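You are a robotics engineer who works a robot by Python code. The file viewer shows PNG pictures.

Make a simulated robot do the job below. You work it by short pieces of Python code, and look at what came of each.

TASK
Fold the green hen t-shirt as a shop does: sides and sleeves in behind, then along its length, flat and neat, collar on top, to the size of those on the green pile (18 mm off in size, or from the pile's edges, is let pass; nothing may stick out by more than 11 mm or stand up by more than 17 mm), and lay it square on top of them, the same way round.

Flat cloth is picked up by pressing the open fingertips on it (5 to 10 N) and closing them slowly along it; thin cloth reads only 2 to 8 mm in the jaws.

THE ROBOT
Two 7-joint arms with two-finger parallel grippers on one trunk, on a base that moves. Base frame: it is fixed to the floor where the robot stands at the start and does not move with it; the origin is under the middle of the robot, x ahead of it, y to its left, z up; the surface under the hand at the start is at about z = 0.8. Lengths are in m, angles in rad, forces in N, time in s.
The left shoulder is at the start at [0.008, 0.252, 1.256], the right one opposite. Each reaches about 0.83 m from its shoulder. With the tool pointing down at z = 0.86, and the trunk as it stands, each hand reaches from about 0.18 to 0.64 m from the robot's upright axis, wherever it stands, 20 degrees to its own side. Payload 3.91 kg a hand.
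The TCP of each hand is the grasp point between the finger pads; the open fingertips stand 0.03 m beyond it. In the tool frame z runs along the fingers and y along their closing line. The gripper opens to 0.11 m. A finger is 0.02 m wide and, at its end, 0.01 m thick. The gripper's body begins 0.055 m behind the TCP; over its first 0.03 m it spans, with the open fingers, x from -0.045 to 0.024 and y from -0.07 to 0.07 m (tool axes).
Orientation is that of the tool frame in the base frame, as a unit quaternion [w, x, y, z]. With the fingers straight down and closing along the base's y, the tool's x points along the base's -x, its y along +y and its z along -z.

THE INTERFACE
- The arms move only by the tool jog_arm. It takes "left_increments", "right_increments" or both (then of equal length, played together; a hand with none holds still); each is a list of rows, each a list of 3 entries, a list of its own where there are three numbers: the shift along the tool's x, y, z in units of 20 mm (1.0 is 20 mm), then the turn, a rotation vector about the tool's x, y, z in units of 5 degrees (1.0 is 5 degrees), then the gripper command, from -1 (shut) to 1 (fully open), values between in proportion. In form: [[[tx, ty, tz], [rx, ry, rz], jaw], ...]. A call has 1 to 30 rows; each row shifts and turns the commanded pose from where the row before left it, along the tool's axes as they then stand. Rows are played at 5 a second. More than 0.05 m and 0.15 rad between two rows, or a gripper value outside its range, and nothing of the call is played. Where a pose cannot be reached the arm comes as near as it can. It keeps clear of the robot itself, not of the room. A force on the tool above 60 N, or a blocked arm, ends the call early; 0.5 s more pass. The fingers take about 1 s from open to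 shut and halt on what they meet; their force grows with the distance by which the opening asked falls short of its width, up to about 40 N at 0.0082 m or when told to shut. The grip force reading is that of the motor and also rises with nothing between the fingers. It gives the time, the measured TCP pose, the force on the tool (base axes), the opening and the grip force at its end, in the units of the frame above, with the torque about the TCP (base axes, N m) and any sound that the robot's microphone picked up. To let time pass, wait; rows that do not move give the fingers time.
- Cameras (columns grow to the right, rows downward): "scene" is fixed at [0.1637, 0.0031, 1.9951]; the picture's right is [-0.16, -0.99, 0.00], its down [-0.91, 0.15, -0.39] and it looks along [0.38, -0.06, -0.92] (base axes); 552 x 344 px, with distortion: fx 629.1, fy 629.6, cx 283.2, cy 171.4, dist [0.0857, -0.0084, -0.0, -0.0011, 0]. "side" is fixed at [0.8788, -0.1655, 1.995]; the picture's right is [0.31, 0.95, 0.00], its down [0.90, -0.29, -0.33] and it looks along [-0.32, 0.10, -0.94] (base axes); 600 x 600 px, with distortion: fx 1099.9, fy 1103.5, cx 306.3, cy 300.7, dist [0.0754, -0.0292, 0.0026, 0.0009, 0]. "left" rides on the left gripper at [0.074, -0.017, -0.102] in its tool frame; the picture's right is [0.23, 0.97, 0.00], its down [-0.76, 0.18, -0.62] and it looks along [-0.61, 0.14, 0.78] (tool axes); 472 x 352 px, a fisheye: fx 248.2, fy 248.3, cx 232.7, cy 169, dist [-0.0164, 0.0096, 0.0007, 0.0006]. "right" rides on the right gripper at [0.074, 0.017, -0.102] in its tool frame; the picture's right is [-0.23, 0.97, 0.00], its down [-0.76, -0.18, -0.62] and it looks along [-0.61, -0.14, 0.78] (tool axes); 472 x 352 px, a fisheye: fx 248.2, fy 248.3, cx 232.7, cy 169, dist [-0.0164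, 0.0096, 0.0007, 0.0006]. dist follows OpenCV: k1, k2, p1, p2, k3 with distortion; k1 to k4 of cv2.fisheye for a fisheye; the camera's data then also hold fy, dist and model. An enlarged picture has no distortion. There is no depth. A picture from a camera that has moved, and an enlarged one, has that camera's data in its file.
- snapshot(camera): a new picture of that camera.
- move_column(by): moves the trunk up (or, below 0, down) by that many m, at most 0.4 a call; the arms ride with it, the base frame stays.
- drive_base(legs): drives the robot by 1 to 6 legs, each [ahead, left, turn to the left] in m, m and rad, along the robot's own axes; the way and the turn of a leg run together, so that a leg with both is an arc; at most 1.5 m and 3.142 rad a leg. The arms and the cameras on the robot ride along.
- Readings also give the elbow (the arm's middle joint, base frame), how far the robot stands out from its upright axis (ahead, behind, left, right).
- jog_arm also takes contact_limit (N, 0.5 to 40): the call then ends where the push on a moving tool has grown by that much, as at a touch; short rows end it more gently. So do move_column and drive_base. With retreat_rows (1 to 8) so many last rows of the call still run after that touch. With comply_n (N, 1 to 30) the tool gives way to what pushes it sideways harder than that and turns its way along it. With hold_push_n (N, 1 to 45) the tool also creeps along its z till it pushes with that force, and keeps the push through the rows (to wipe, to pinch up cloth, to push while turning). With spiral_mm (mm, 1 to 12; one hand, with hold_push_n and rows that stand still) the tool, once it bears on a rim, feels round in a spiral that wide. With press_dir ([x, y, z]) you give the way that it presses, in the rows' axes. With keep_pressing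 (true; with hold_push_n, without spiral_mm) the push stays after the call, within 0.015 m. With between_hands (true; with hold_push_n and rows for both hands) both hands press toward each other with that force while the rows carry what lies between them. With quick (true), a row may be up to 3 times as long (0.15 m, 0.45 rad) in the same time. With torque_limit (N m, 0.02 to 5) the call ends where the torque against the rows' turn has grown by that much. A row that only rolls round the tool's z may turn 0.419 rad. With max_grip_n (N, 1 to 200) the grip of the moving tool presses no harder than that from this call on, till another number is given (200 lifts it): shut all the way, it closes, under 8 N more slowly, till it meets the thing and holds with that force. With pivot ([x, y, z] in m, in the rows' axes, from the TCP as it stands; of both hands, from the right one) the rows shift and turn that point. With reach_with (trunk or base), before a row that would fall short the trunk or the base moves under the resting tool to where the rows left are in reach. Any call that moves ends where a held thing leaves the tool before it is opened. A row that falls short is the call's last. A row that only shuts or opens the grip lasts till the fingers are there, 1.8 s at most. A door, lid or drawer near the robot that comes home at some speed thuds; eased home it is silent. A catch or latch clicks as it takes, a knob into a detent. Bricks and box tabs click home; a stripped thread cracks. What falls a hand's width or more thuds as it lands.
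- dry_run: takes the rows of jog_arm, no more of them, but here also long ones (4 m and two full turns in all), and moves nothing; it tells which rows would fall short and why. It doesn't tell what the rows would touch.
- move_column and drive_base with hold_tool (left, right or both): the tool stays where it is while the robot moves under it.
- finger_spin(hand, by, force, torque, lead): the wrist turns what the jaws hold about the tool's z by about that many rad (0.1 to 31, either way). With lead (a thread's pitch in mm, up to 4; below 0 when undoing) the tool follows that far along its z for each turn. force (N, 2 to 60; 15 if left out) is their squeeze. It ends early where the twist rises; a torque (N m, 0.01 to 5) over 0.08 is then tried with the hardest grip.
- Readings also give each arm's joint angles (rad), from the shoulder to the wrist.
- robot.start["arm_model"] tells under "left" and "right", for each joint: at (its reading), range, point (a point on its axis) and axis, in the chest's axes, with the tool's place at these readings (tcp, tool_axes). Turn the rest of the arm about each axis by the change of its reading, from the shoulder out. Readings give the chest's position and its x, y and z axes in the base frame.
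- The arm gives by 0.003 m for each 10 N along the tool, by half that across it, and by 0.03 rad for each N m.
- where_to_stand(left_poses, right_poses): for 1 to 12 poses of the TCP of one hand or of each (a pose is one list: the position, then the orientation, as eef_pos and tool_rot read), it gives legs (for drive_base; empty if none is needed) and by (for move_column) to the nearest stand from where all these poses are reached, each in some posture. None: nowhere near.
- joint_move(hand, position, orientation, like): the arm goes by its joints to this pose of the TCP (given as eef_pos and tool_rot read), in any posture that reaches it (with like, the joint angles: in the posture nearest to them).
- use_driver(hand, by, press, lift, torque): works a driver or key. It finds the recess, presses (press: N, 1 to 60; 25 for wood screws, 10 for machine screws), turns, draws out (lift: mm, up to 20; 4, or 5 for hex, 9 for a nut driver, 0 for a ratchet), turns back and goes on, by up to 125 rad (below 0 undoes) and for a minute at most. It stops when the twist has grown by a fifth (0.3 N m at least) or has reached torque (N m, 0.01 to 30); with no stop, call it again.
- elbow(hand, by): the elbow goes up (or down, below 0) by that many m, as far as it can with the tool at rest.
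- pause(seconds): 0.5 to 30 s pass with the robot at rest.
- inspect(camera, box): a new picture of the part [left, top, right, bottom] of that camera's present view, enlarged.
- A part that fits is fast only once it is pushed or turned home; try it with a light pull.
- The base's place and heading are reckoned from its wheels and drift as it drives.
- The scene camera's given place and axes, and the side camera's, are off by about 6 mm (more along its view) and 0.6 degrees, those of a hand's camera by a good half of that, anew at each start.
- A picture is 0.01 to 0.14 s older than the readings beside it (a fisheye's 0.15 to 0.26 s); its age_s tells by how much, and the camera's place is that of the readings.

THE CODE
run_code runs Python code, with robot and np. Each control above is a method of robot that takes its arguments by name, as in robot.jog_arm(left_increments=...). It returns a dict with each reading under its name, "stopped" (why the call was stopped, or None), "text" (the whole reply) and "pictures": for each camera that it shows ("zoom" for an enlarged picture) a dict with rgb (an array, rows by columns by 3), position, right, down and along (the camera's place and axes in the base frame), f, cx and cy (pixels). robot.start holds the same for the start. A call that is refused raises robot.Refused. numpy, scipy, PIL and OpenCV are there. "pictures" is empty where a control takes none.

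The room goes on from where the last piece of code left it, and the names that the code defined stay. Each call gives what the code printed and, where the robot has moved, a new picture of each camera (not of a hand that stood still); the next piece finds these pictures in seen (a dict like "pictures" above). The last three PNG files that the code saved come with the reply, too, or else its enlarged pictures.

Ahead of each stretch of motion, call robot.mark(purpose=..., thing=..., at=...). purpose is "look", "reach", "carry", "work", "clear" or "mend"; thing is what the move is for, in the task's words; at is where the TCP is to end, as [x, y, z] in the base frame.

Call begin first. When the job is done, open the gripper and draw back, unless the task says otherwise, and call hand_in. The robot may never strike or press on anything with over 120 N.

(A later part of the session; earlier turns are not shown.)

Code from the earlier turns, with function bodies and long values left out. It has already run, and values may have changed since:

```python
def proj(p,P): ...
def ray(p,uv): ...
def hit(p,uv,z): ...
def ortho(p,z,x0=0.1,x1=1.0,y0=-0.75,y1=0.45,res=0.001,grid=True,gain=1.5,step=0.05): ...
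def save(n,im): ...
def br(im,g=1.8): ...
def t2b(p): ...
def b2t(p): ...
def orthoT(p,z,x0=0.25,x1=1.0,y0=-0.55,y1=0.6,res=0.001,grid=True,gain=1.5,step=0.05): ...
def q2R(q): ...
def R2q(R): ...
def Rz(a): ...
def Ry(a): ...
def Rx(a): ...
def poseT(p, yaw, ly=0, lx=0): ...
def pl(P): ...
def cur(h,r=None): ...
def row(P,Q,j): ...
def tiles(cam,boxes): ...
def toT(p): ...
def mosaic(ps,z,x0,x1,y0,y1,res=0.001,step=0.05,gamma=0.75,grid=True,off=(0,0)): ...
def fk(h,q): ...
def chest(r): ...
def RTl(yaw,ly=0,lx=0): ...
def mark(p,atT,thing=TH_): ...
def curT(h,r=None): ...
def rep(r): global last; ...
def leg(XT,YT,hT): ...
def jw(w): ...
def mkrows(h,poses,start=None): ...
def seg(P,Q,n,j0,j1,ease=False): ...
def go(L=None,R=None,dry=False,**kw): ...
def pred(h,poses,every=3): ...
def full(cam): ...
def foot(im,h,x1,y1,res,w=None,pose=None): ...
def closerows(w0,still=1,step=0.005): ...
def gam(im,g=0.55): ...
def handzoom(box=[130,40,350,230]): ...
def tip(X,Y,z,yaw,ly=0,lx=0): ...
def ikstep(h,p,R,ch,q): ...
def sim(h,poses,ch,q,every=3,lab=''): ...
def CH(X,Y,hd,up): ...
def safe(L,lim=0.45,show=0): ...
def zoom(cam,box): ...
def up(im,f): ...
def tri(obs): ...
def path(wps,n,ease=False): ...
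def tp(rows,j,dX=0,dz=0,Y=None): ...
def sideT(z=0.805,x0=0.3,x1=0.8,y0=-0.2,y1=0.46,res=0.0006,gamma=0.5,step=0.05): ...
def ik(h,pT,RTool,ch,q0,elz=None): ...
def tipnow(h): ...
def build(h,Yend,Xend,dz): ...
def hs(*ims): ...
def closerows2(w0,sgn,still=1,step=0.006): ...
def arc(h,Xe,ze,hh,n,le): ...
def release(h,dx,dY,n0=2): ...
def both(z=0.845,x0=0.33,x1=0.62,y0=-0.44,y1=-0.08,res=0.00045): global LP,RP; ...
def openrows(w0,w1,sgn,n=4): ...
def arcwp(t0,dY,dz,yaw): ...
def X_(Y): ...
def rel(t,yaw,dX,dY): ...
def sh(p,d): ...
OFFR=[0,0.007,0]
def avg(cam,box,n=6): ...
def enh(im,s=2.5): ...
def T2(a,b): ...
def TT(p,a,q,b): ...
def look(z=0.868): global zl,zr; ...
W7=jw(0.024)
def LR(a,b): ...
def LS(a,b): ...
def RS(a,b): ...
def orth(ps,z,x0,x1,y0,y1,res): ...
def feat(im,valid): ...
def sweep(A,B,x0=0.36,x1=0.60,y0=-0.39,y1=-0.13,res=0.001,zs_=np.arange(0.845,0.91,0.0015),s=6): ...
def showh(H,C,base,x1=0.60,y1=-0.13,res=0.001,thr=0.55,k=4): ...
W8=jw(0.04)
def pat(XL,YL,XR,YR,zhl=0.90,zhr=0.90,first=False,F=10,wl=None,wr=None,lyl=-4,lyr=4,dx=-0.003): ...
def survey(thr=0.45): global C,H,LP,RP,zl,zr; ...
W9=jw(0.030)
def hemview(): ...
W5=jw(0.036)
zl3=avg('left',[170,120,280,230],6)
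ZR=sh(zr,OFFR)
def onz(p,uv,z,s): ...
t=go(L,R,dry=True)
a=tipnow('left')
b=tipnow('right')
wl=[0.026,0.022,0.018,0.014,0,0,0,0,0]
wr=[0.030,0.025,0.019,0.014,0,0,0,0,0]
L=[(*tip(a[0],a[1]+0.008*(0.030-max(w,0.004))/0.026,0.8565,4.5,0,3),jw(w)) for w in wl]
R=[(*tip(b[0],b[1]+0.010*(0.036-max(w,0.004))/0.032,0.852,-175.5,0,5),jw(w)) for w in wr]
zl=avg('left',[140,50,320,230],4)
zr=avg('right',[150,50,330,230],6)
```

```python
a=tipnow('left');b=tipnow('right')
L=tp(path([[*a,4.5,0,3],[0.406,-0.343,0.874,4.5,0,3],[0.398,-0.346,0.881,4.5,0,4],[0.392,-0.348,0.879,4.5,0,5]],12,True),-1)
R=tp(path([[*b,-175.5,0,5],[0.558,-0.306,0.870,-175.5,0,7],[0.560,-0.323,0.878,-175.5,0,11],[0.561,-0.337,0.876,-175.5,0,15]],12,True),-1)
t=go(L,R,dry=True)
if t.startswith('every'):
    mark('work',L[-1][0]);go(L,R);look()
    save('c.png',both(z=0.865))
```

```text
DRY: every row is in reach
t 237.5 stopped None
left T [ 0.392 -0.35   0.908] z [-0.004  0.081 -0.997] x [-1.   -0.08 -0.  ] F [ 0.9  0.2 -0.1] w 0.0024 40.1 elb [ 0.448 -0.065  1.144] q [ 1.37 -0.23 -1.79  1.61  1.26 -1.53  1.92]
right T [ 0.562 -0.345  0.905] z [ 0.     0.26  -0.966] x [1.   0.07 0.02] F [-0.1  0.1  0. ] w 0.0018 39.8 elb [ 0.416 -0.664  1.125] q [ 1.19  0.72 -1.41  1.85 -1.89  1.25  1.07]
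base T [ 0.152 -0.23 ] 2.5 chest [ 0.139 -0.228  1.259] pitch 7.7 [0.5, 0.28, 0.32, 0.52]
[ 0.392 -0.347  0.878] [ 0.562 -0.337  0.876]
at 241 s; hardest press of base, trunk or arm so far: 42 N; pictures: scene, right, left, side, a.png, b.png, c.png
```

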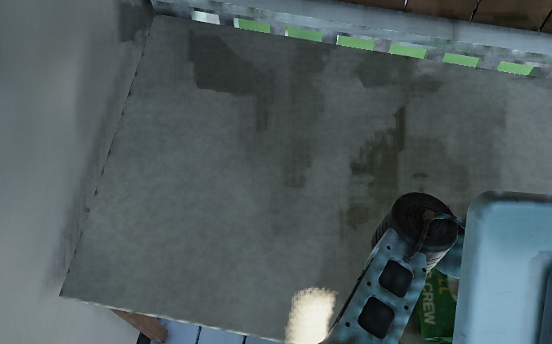

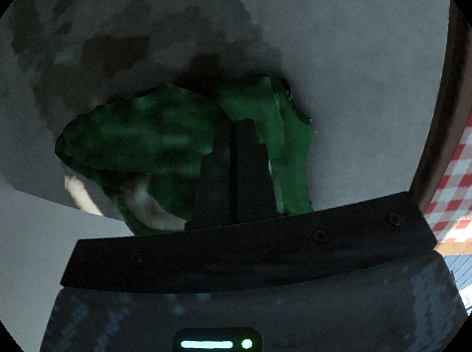

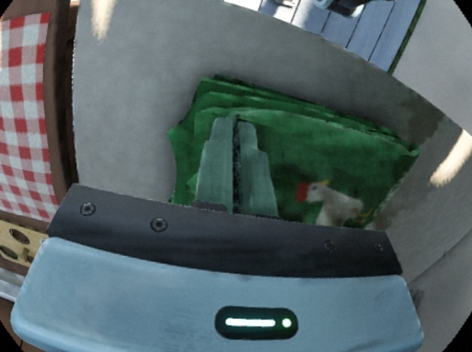

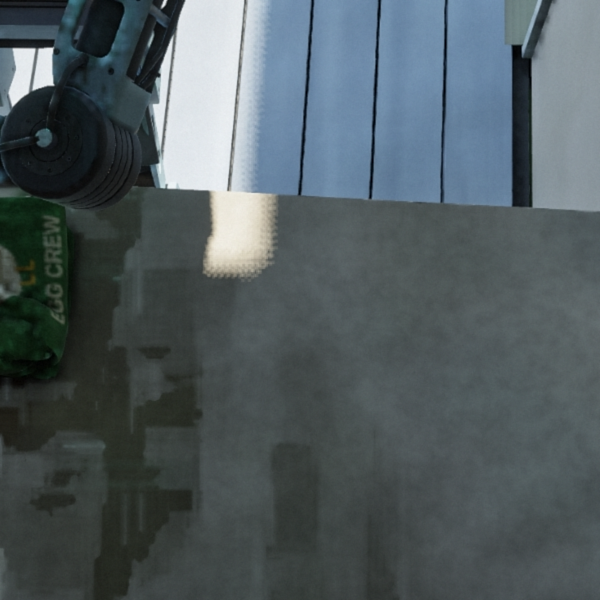

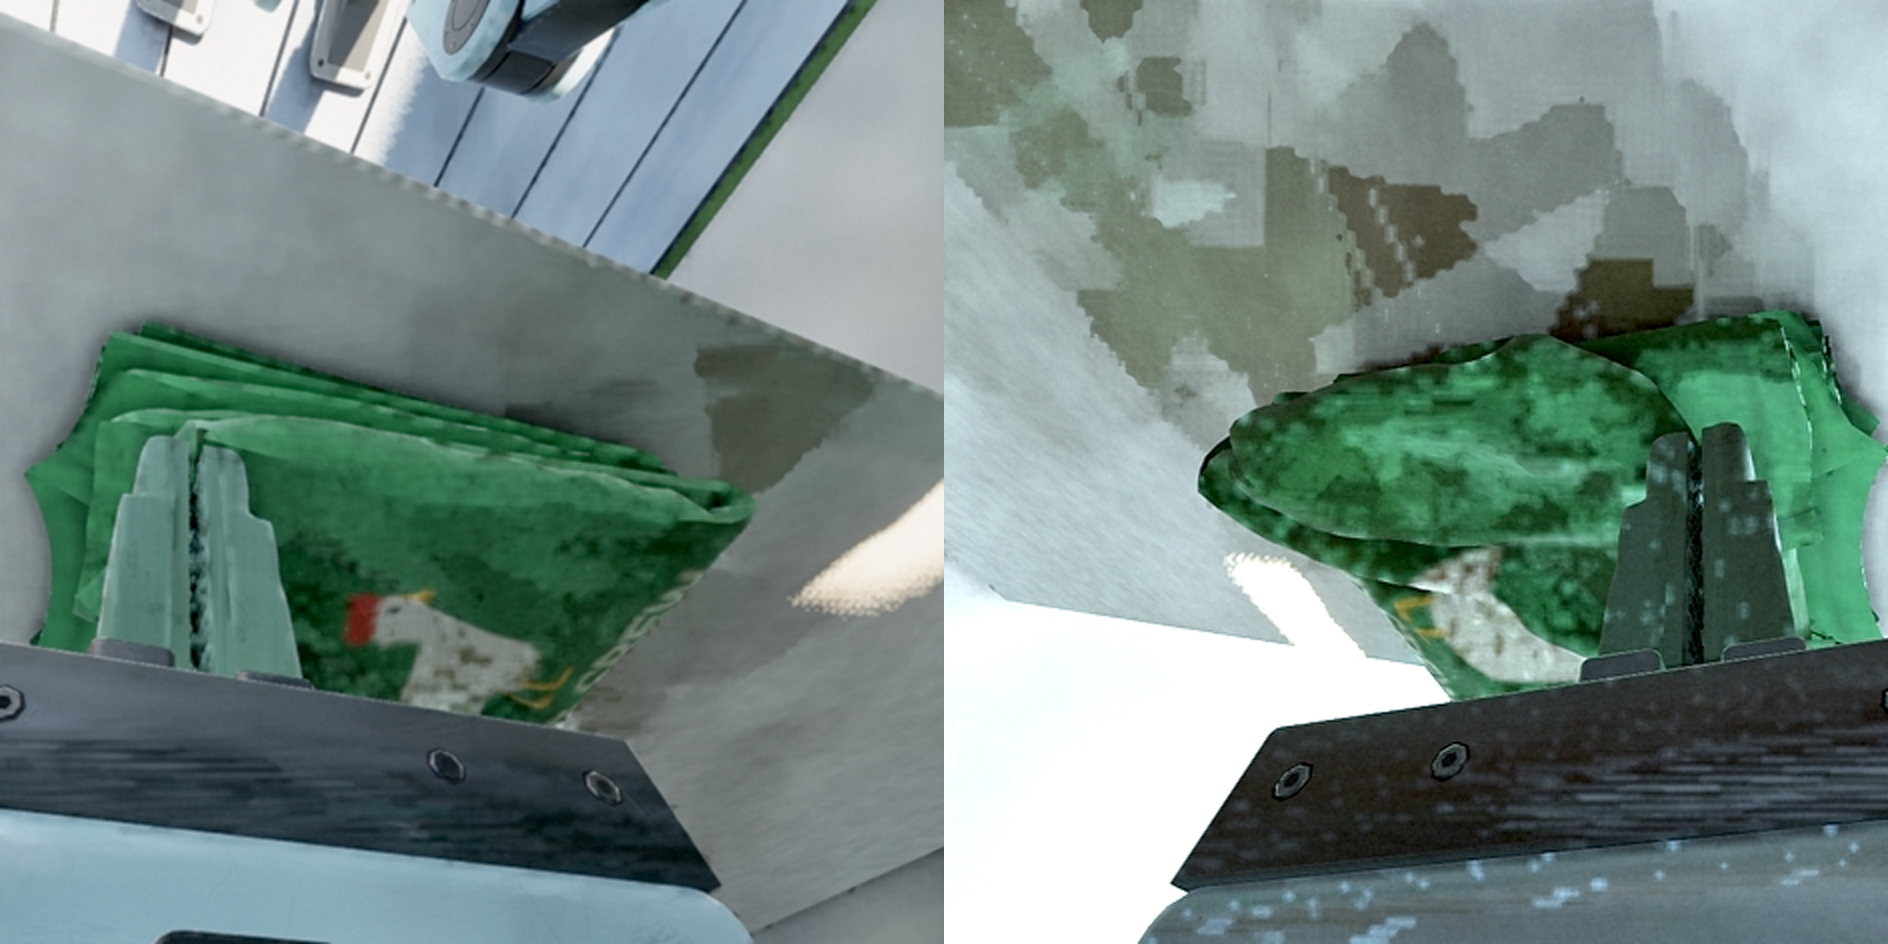

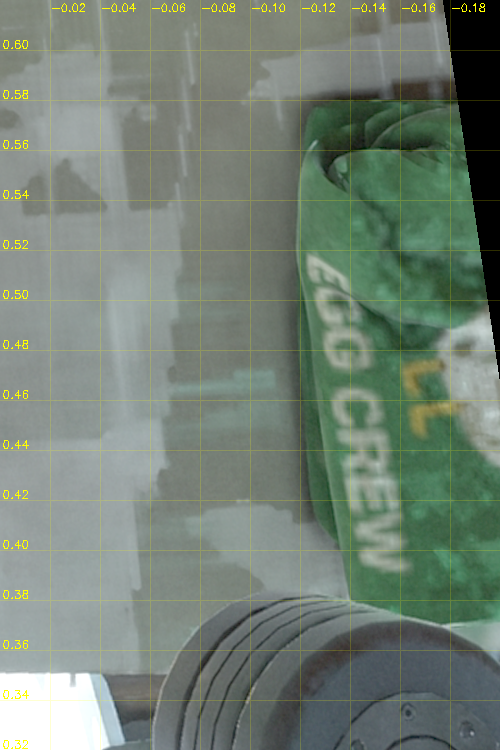

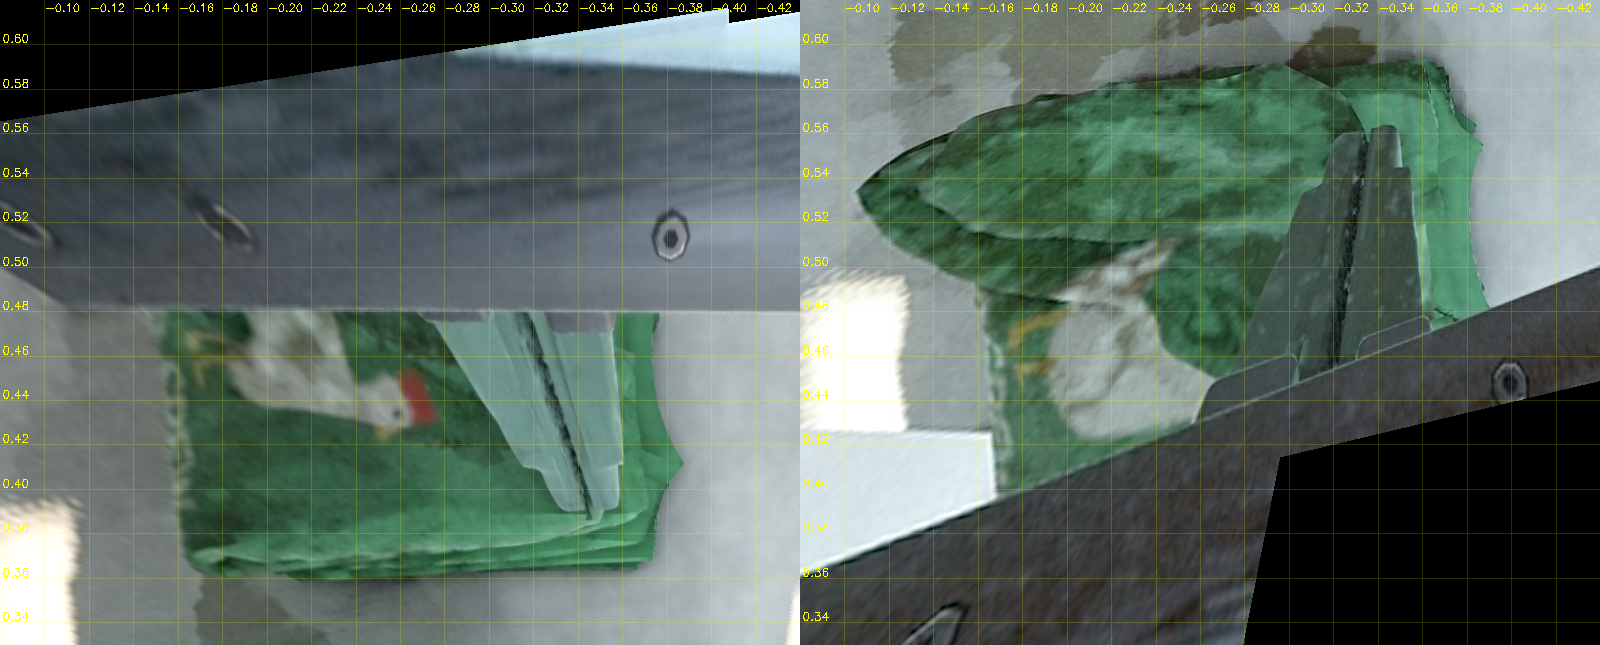

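```python
a=tipnow('left');b=tipnow('right')
L=tp(path([[*a,4.5,0,5],[0.391,-0.352,0.873,4.5,0,6],[0.391,-0.354,0.863,4.5,0,7]],8,True),-1)
R=tp(path([[*b,-175.5,0,15],[0.559,-0.348,0.871,-175.5,0,20],[0.557,-0.354,0.860,-175.5,0,25]],8,True),-1)
t=go(L,R,dry=True)
if t.startswith('every'):
    mark('work',L[-1][0]);go(L,R);look()
    save('c.png',both(z=0.865))
```

```text
DRY: every row is in reach
t 242.9 stopped None
left T [ 0.391 -0.358  0.893] z [ 0.01   0.121 -0.993] x [-1.   -0.08 -0.02] F [0.6 0.1 0.4] w 0.0024 39.8 elb [ 0.441 -0.084  1.142] q [ 1.36 -0.29 -1.84  1.53  1.26 -1.52  1.92]
right T [ 0.556 -0.367  0.887] z [ 0.001  0.426 -0.905] x [1.   0.07 0.03] F [ 0.2  0.3 -0.2] w 0.0018 40.1 elb [ 0.384 -0.696  1.12 ] q [ 1.1   0.84 -1.39  1.85 -1.79  1.04  0.9 ]
base T [ 0.152 -0.23 ] 2.5 chest [ 0.139 -0.228  1.259] pitch 7.7 [0.5, 0.28, 0.32, 0.55]
[ 0.391 -0.355  0.863] [ 0.556 -0.354  0.86 ]
at 243 s; hardest press of base, trunk or arm so far: 42 N; pictures: scene, right, left, side, a.png, b.png, c.png
```

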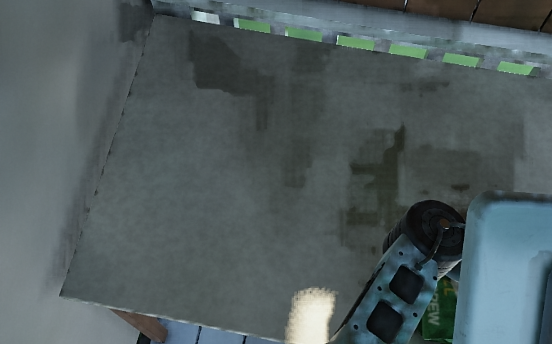

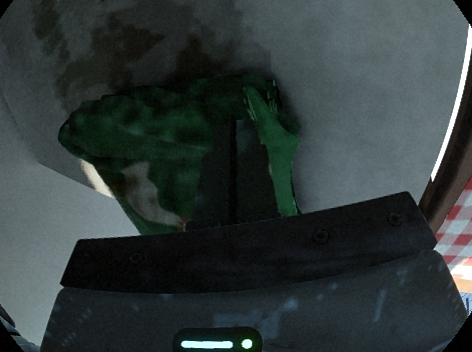

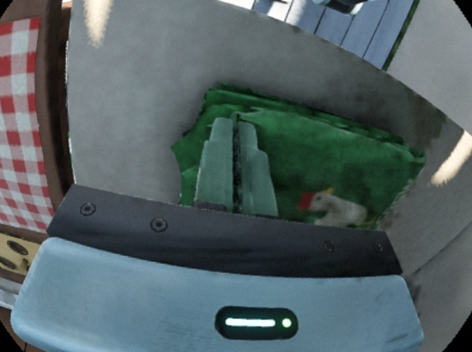

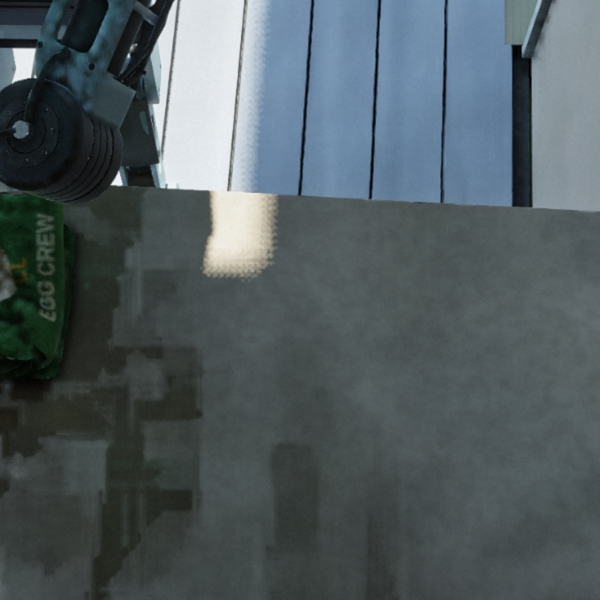

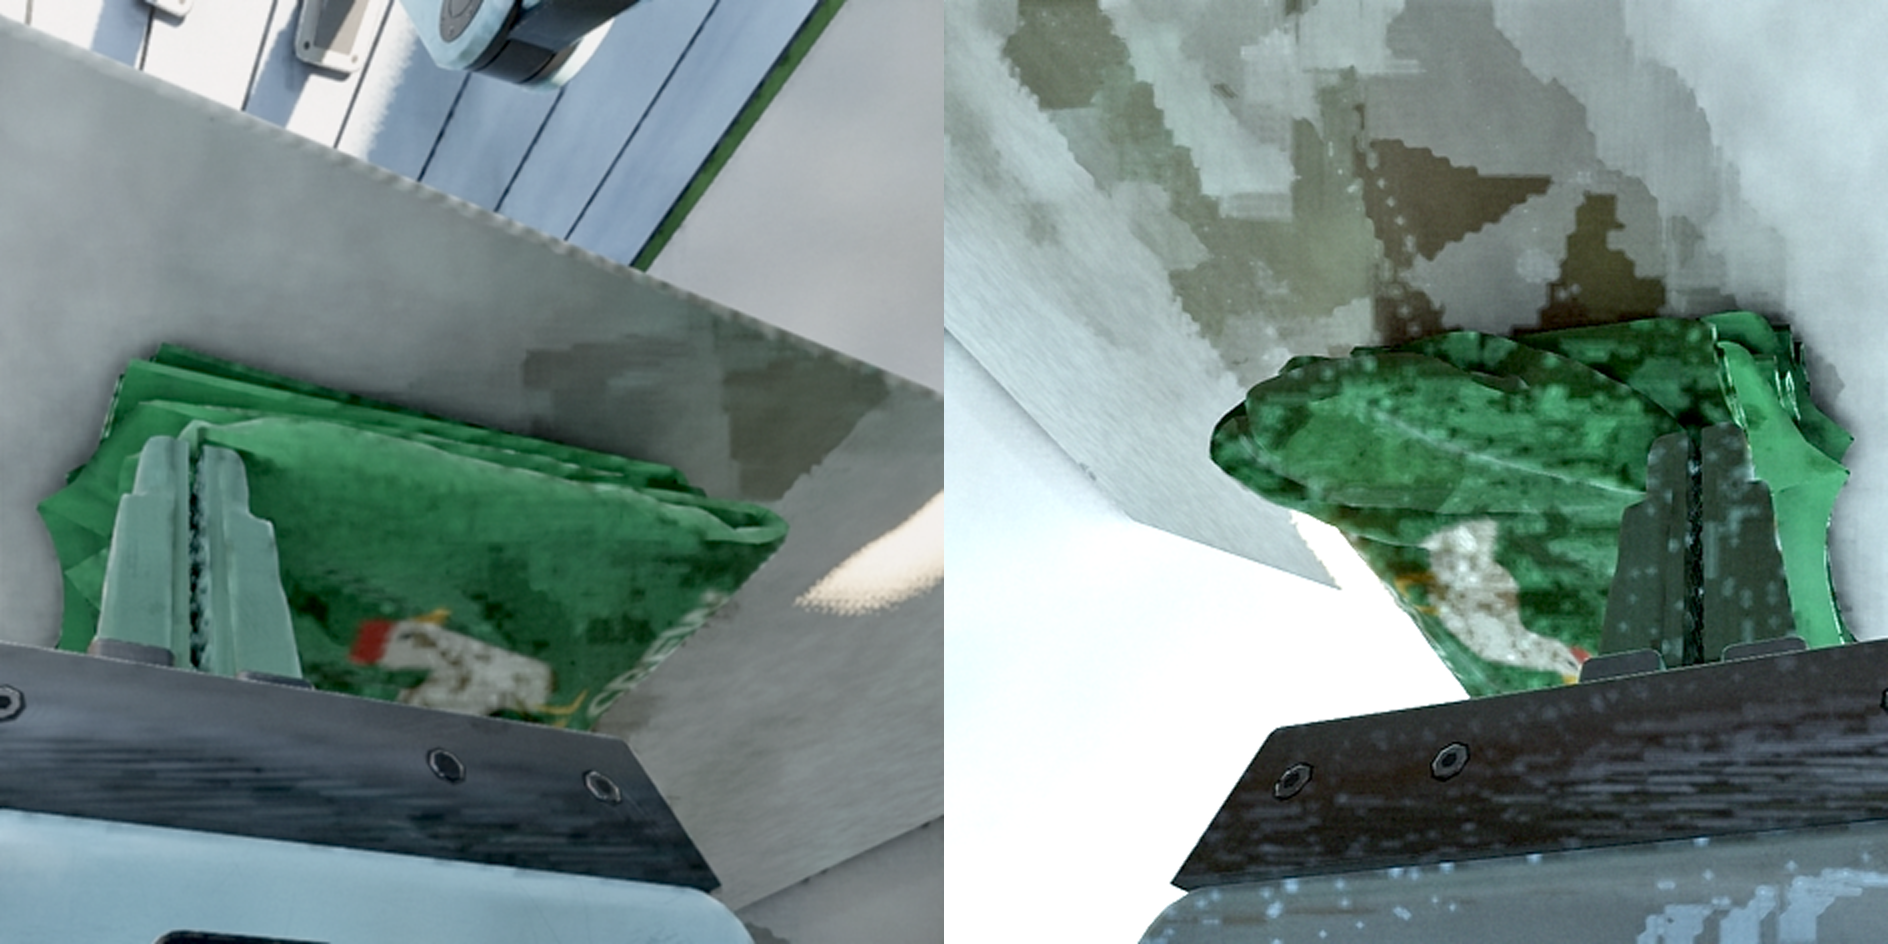

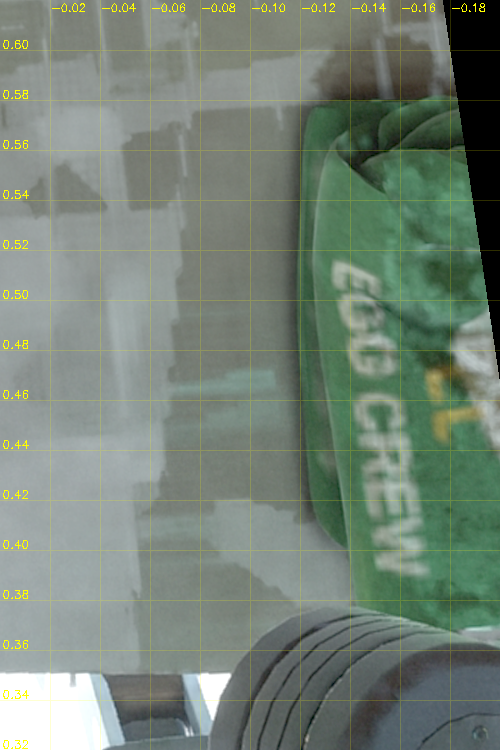

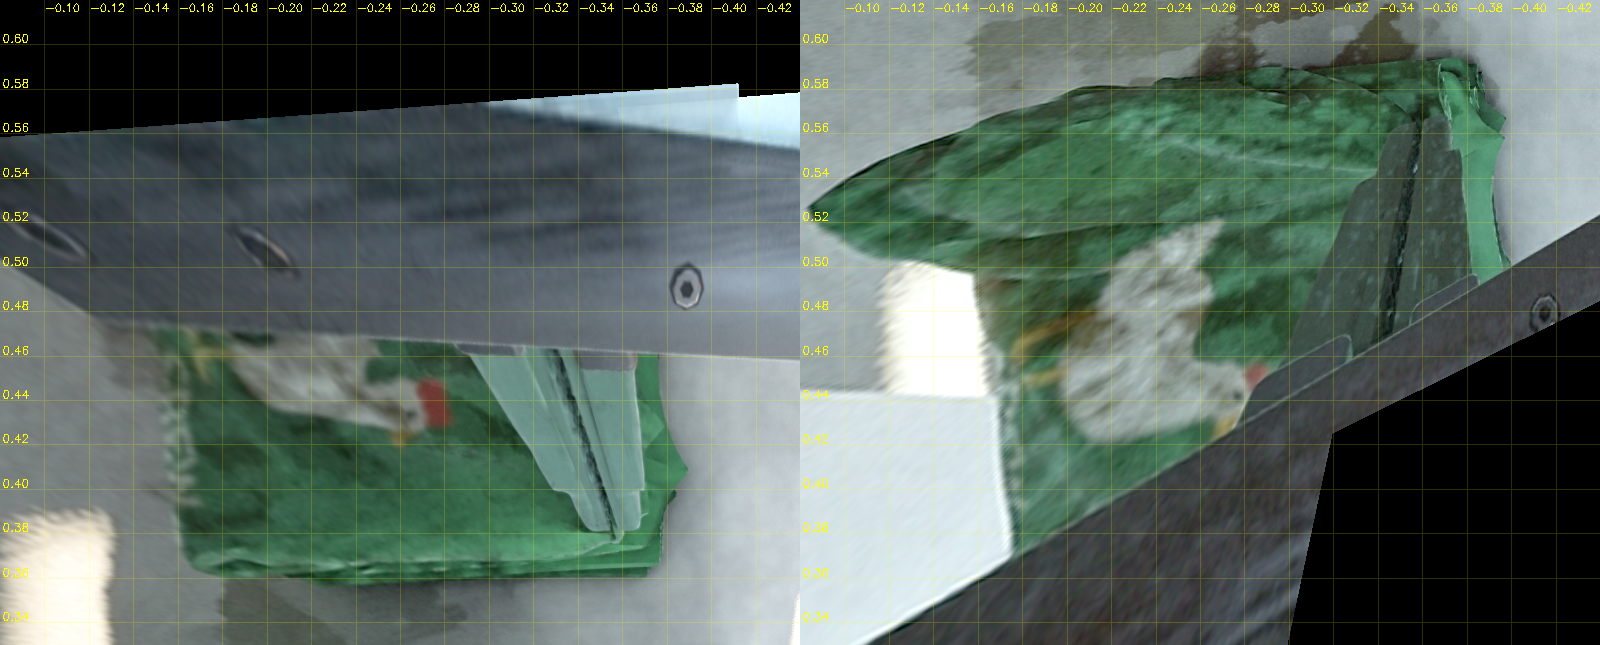

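```python
a=tipnow('left');b=tipnow('right')
L=[(*curT('left'),-1)]*3;R=seg(curT('right'),tip(b[0]+0.007,b[1],0.858,-175.5,0,25),3,-1,-1)
b=np.array([b[0]+0.007,b[1],0.858])
ws=[0.014,0.019,0.024,0.024]
L+=[(*tip(a[0],a[1]-(w-0.004)/2,a[2],4.5,0,7-4*(w-0.004)/0.02),jw(w)) for w in ws]
R+=[(*tip(b[0],b[1]-(w-0.003)/2*0.9,b[2],-175.5,0,25),jw(w)) for w in ws]
Lp=path([[a[0],a[1]-0.01,a[2],4.5,0,3],[a[0],a[1]-0.012,0.895,4.5,0,3],[0.393,-0.33,0.94,4.5,0,1],[0.395,-0.245,0.96,4.5,0,0]],12,True)
Rp=path([[b[0],b[1]-0.0095,b[2],-175.5,0,25],[b[0],b[1]-0.018,0.892,-175.5,0,21],[0.56,-0.335,0.94,-175.5,0,10],[0.552,-0.24,0.955,-175.5,0,0]],12,True)
js=[W7]*6+list(np.linspace(jw(0.028),W8,4))+[W8]*2
L+=[(*tip(*r_),j) for r_,j in zip(Lp,js)];R+=[(*tip(*r_),j) for r_,j in zip(Rp,js)]
t=go(L,R,dry=True)
if t.startswith('every'):
    mark('clear',L[-1][0]);go(L,R);survey()
```

```text
DRY: every row is in reach
t 247.4 stopped None
left T [ 0.396 -0.246  0.99 ] z [-0.003  0.005 -1.   ] x [-1.   -0.08  0.  ] F [ 0.3 -0.3 -0.1] w 0.0404 0.1 elb [0.47  0.053 1.183] q [ 1.5   0.13 -1.65  2.08  1.34 -1.58  1.98]
right T [ 0.552 -0.239  0.985] z [ 0.002  0.    -1.   ] x [1.   0.08 0.  ] F [ 0.2 -0.  -0.6] w 0.0404 0.0 elb [ 0.487 -0.542  1.169] q [ 1.43  0.32 -1.48  1.75 -1.84  1.61  1.37]
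base T [ 0.152 -0.23 ] 2.5 chest [ 0.138 -0.228  1.26 ] pitch 7.6 [0.5, 0.28, 0.33, 0.39]
at 247 s; hardest press of base, trunk or arm so far: 42 N; pictures: scene, right, left, side, a.png, c.png, b.png
```

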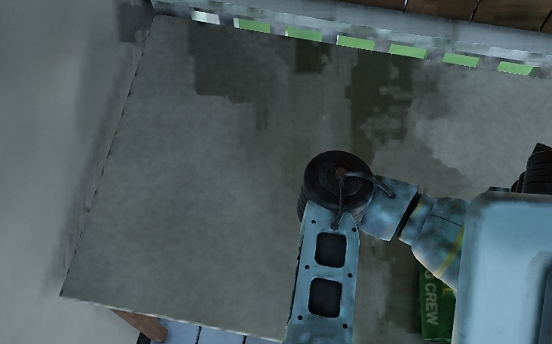

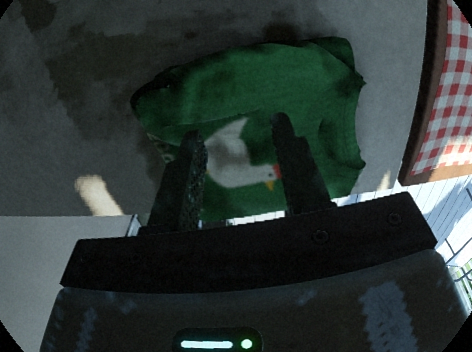

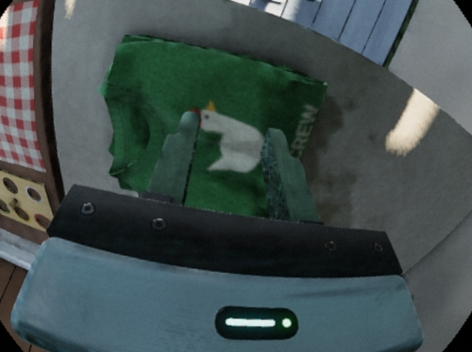

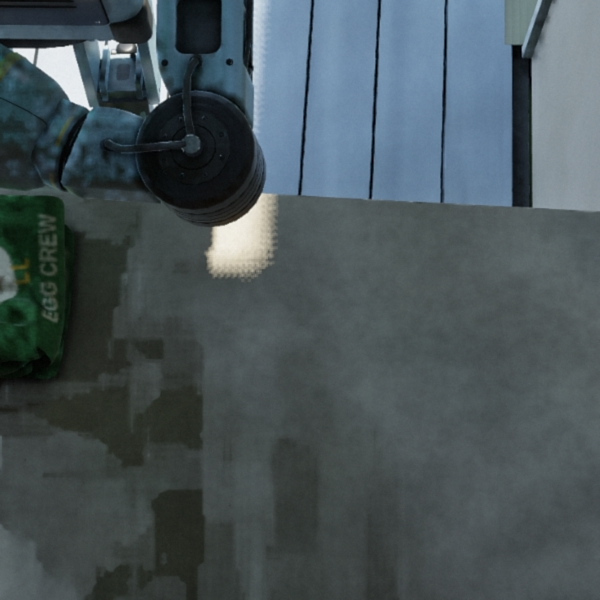

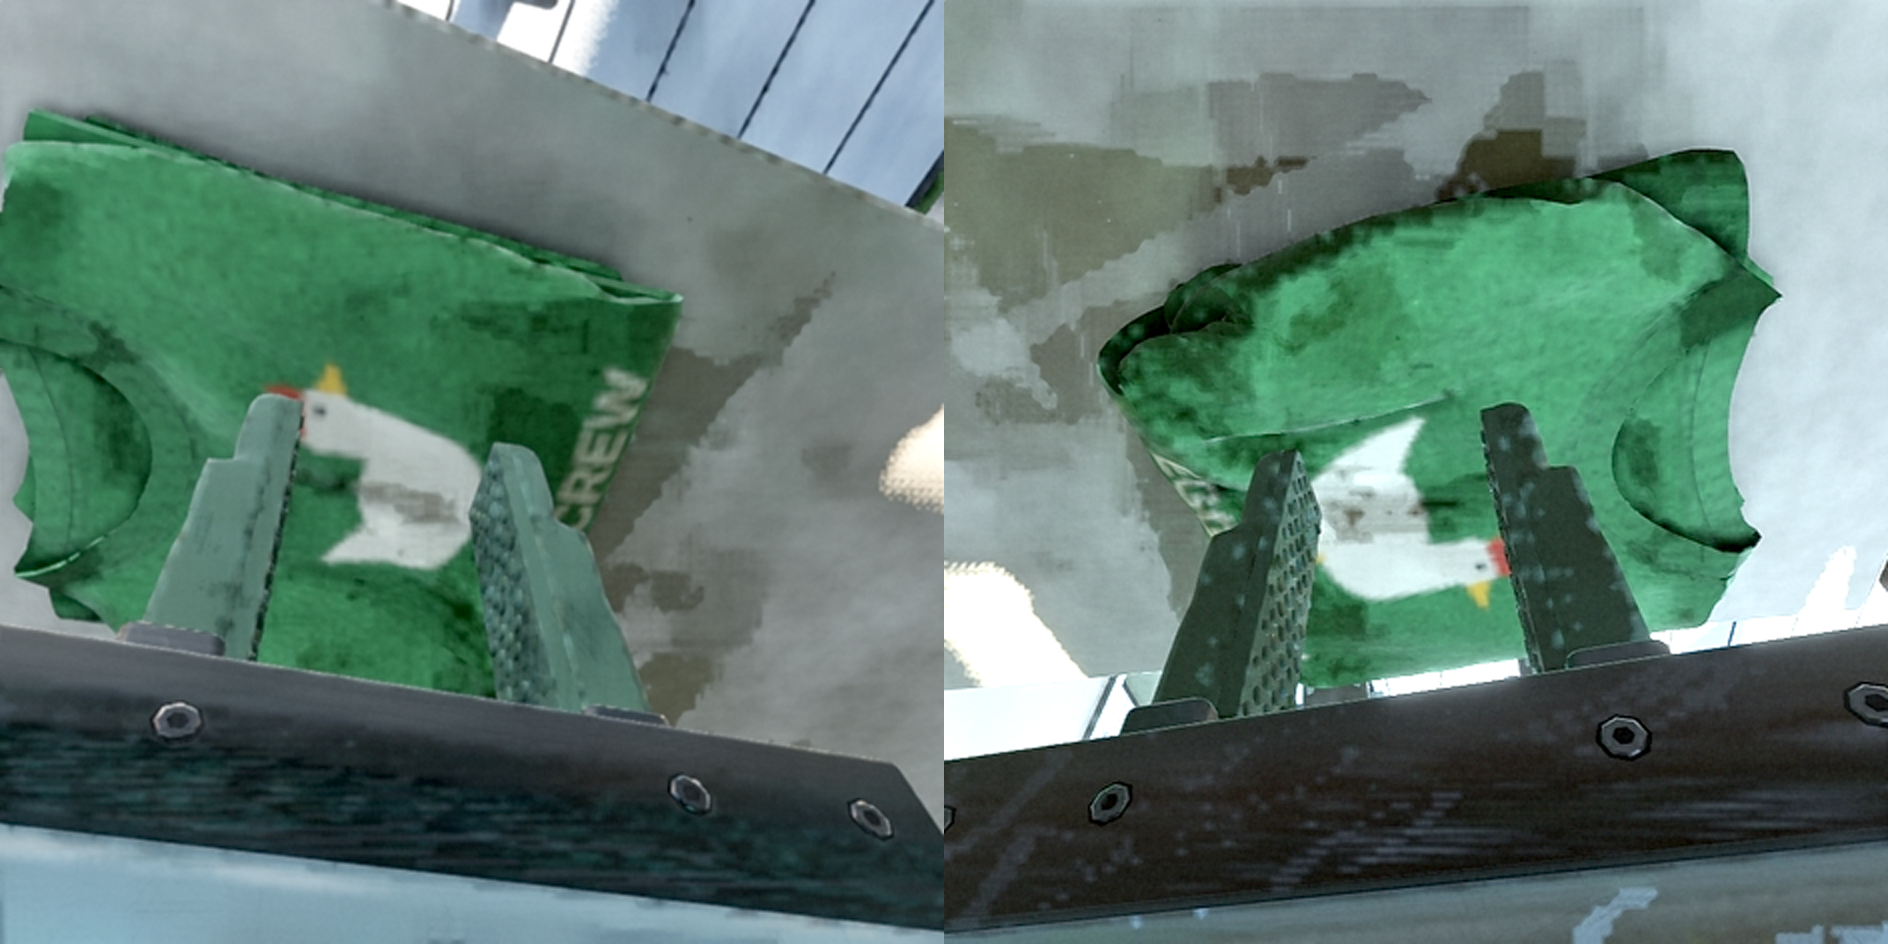

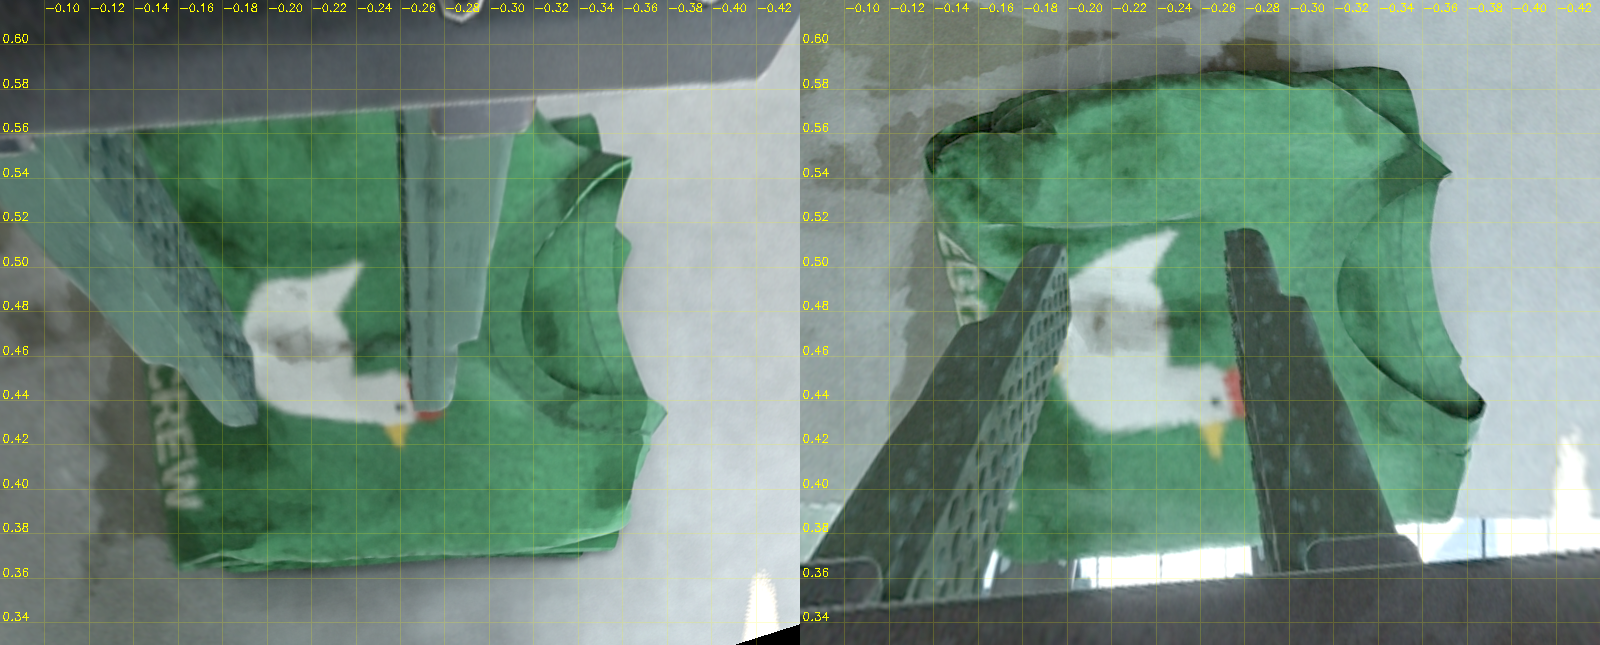

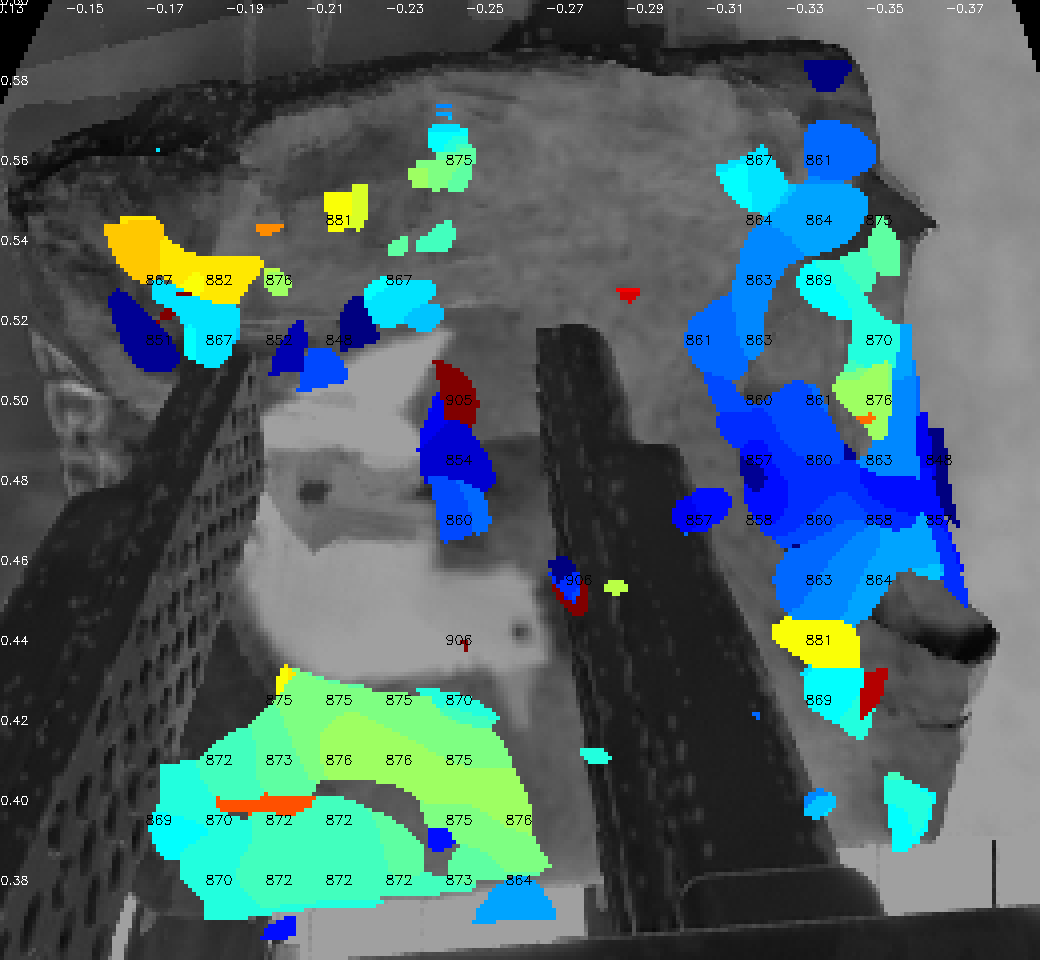

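```python
b=tipnow('right')
def W(X,Y,z):return [X,Y,z,-175.5,0,0]
R1=tp(path([[*b,-175.5,0,0],W(0.598,-0.295,0.92),W(0.610,-0.317,0.875),W(0.605,-0.317,0.844)],10,True),W8)
R2=tp(path([W(0.605,-0.317,0.844),W(0.592,-0.318,0.844),W(0.579,-0.319,0.844)],7),W8)
R3=tp(path([W(0.579,-0.319,0.844),W(0.603,-0.305,0.845),W(0.610,-0.262,0.845),W(0.601,-0.228,0.844)],11),W8)
R4=tp(path([W(0.601,-0.228,0.844),W(0.586,-0.229,0.844),W(0.572,-0.230,0.844)],8),W8)
t=go(None,R1+R2+R3,dry=True)
if t.startswith('every'):
    mark('work',R2[-1][0]);go(None,R1+R2)
    zr=avg('right',[60,10,400,300],4);save('a.png',enh(zr['rgb'],2.2))
    mark('work',R4[-1][0]);go(None,R3+R4)
    zr=avg('right',[60,10,400,300],4);save('b.png',enh(zr['rgb'],2.2))
    zl=avg('left',[90,20,370,280],3);save('c.png',enh(zl['rgb'],2.2))
```

```text
DRY: every row is in reach
t 251.0 stopped None
left T [ 0.396 -0.246  0.99 ] z [-0.005  0.005 -1.   ] x [-1.   -0.08  0.  ] F [ 0.4 -0.  -0.2] w 0.0404 0.0 elb [0.47  0.053 1.183] q [ 1.5   0.13 -1.65  2.08  1.34 -1.59  1.98]
right T [ 0.58  -0.319  0.875] z [ 0.004  0.001 -1.   ] x [1.   0.08 0.  ] F [ 0.9 -0.3 -0.2] w 0.0404 0.0 elb [ 0.454 -0.595  1.125] q [ 1.26  0.49 -1.56  1.65 -1.98  1.41  1.16]
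base T [ 0.152 -0.23 ] 2.5 chest [ 0.138 -0.228  1.26 ] pitch 7.6 [0.52, 0.28, 0.33, 0.44]
t 255.2 stopped None
left T [ 0.396 -0.246  0.99 ] z [-0.005  0.005 -1.   ] x [-1.   -0.08  0.  ] F [ 0.4 -0.1 -0.2] w 0.0404 0.1 elb [0.47  0.053 1.183] q [ 1.5   0.13 -1.65  2.08  1.34 -1.59  1.98]
right T [ 0.572 -0.231  0.874] z [-0.002 -0.002 -1.   ] x [ 1.    0.08 -0.  ] F [ 1.2  0.3 -0.3] w 0.0404 0.2 elb [ 0.471 -0.518  1.115] q [ 1.26  0.25 -1.56  1.5  -2.    1.45  1.24]
base T [ 0.152 -0.23 ] 2.5 chest [ 0.138 -0.228  1.26 ] pitch 7.6 [0.52, 0.28, 0.33, 0.36]
at 255 s; hardest press of base, trunk or arm so far: 42 N; pictures: scene, right, side, a.png, b.png, c.png
```

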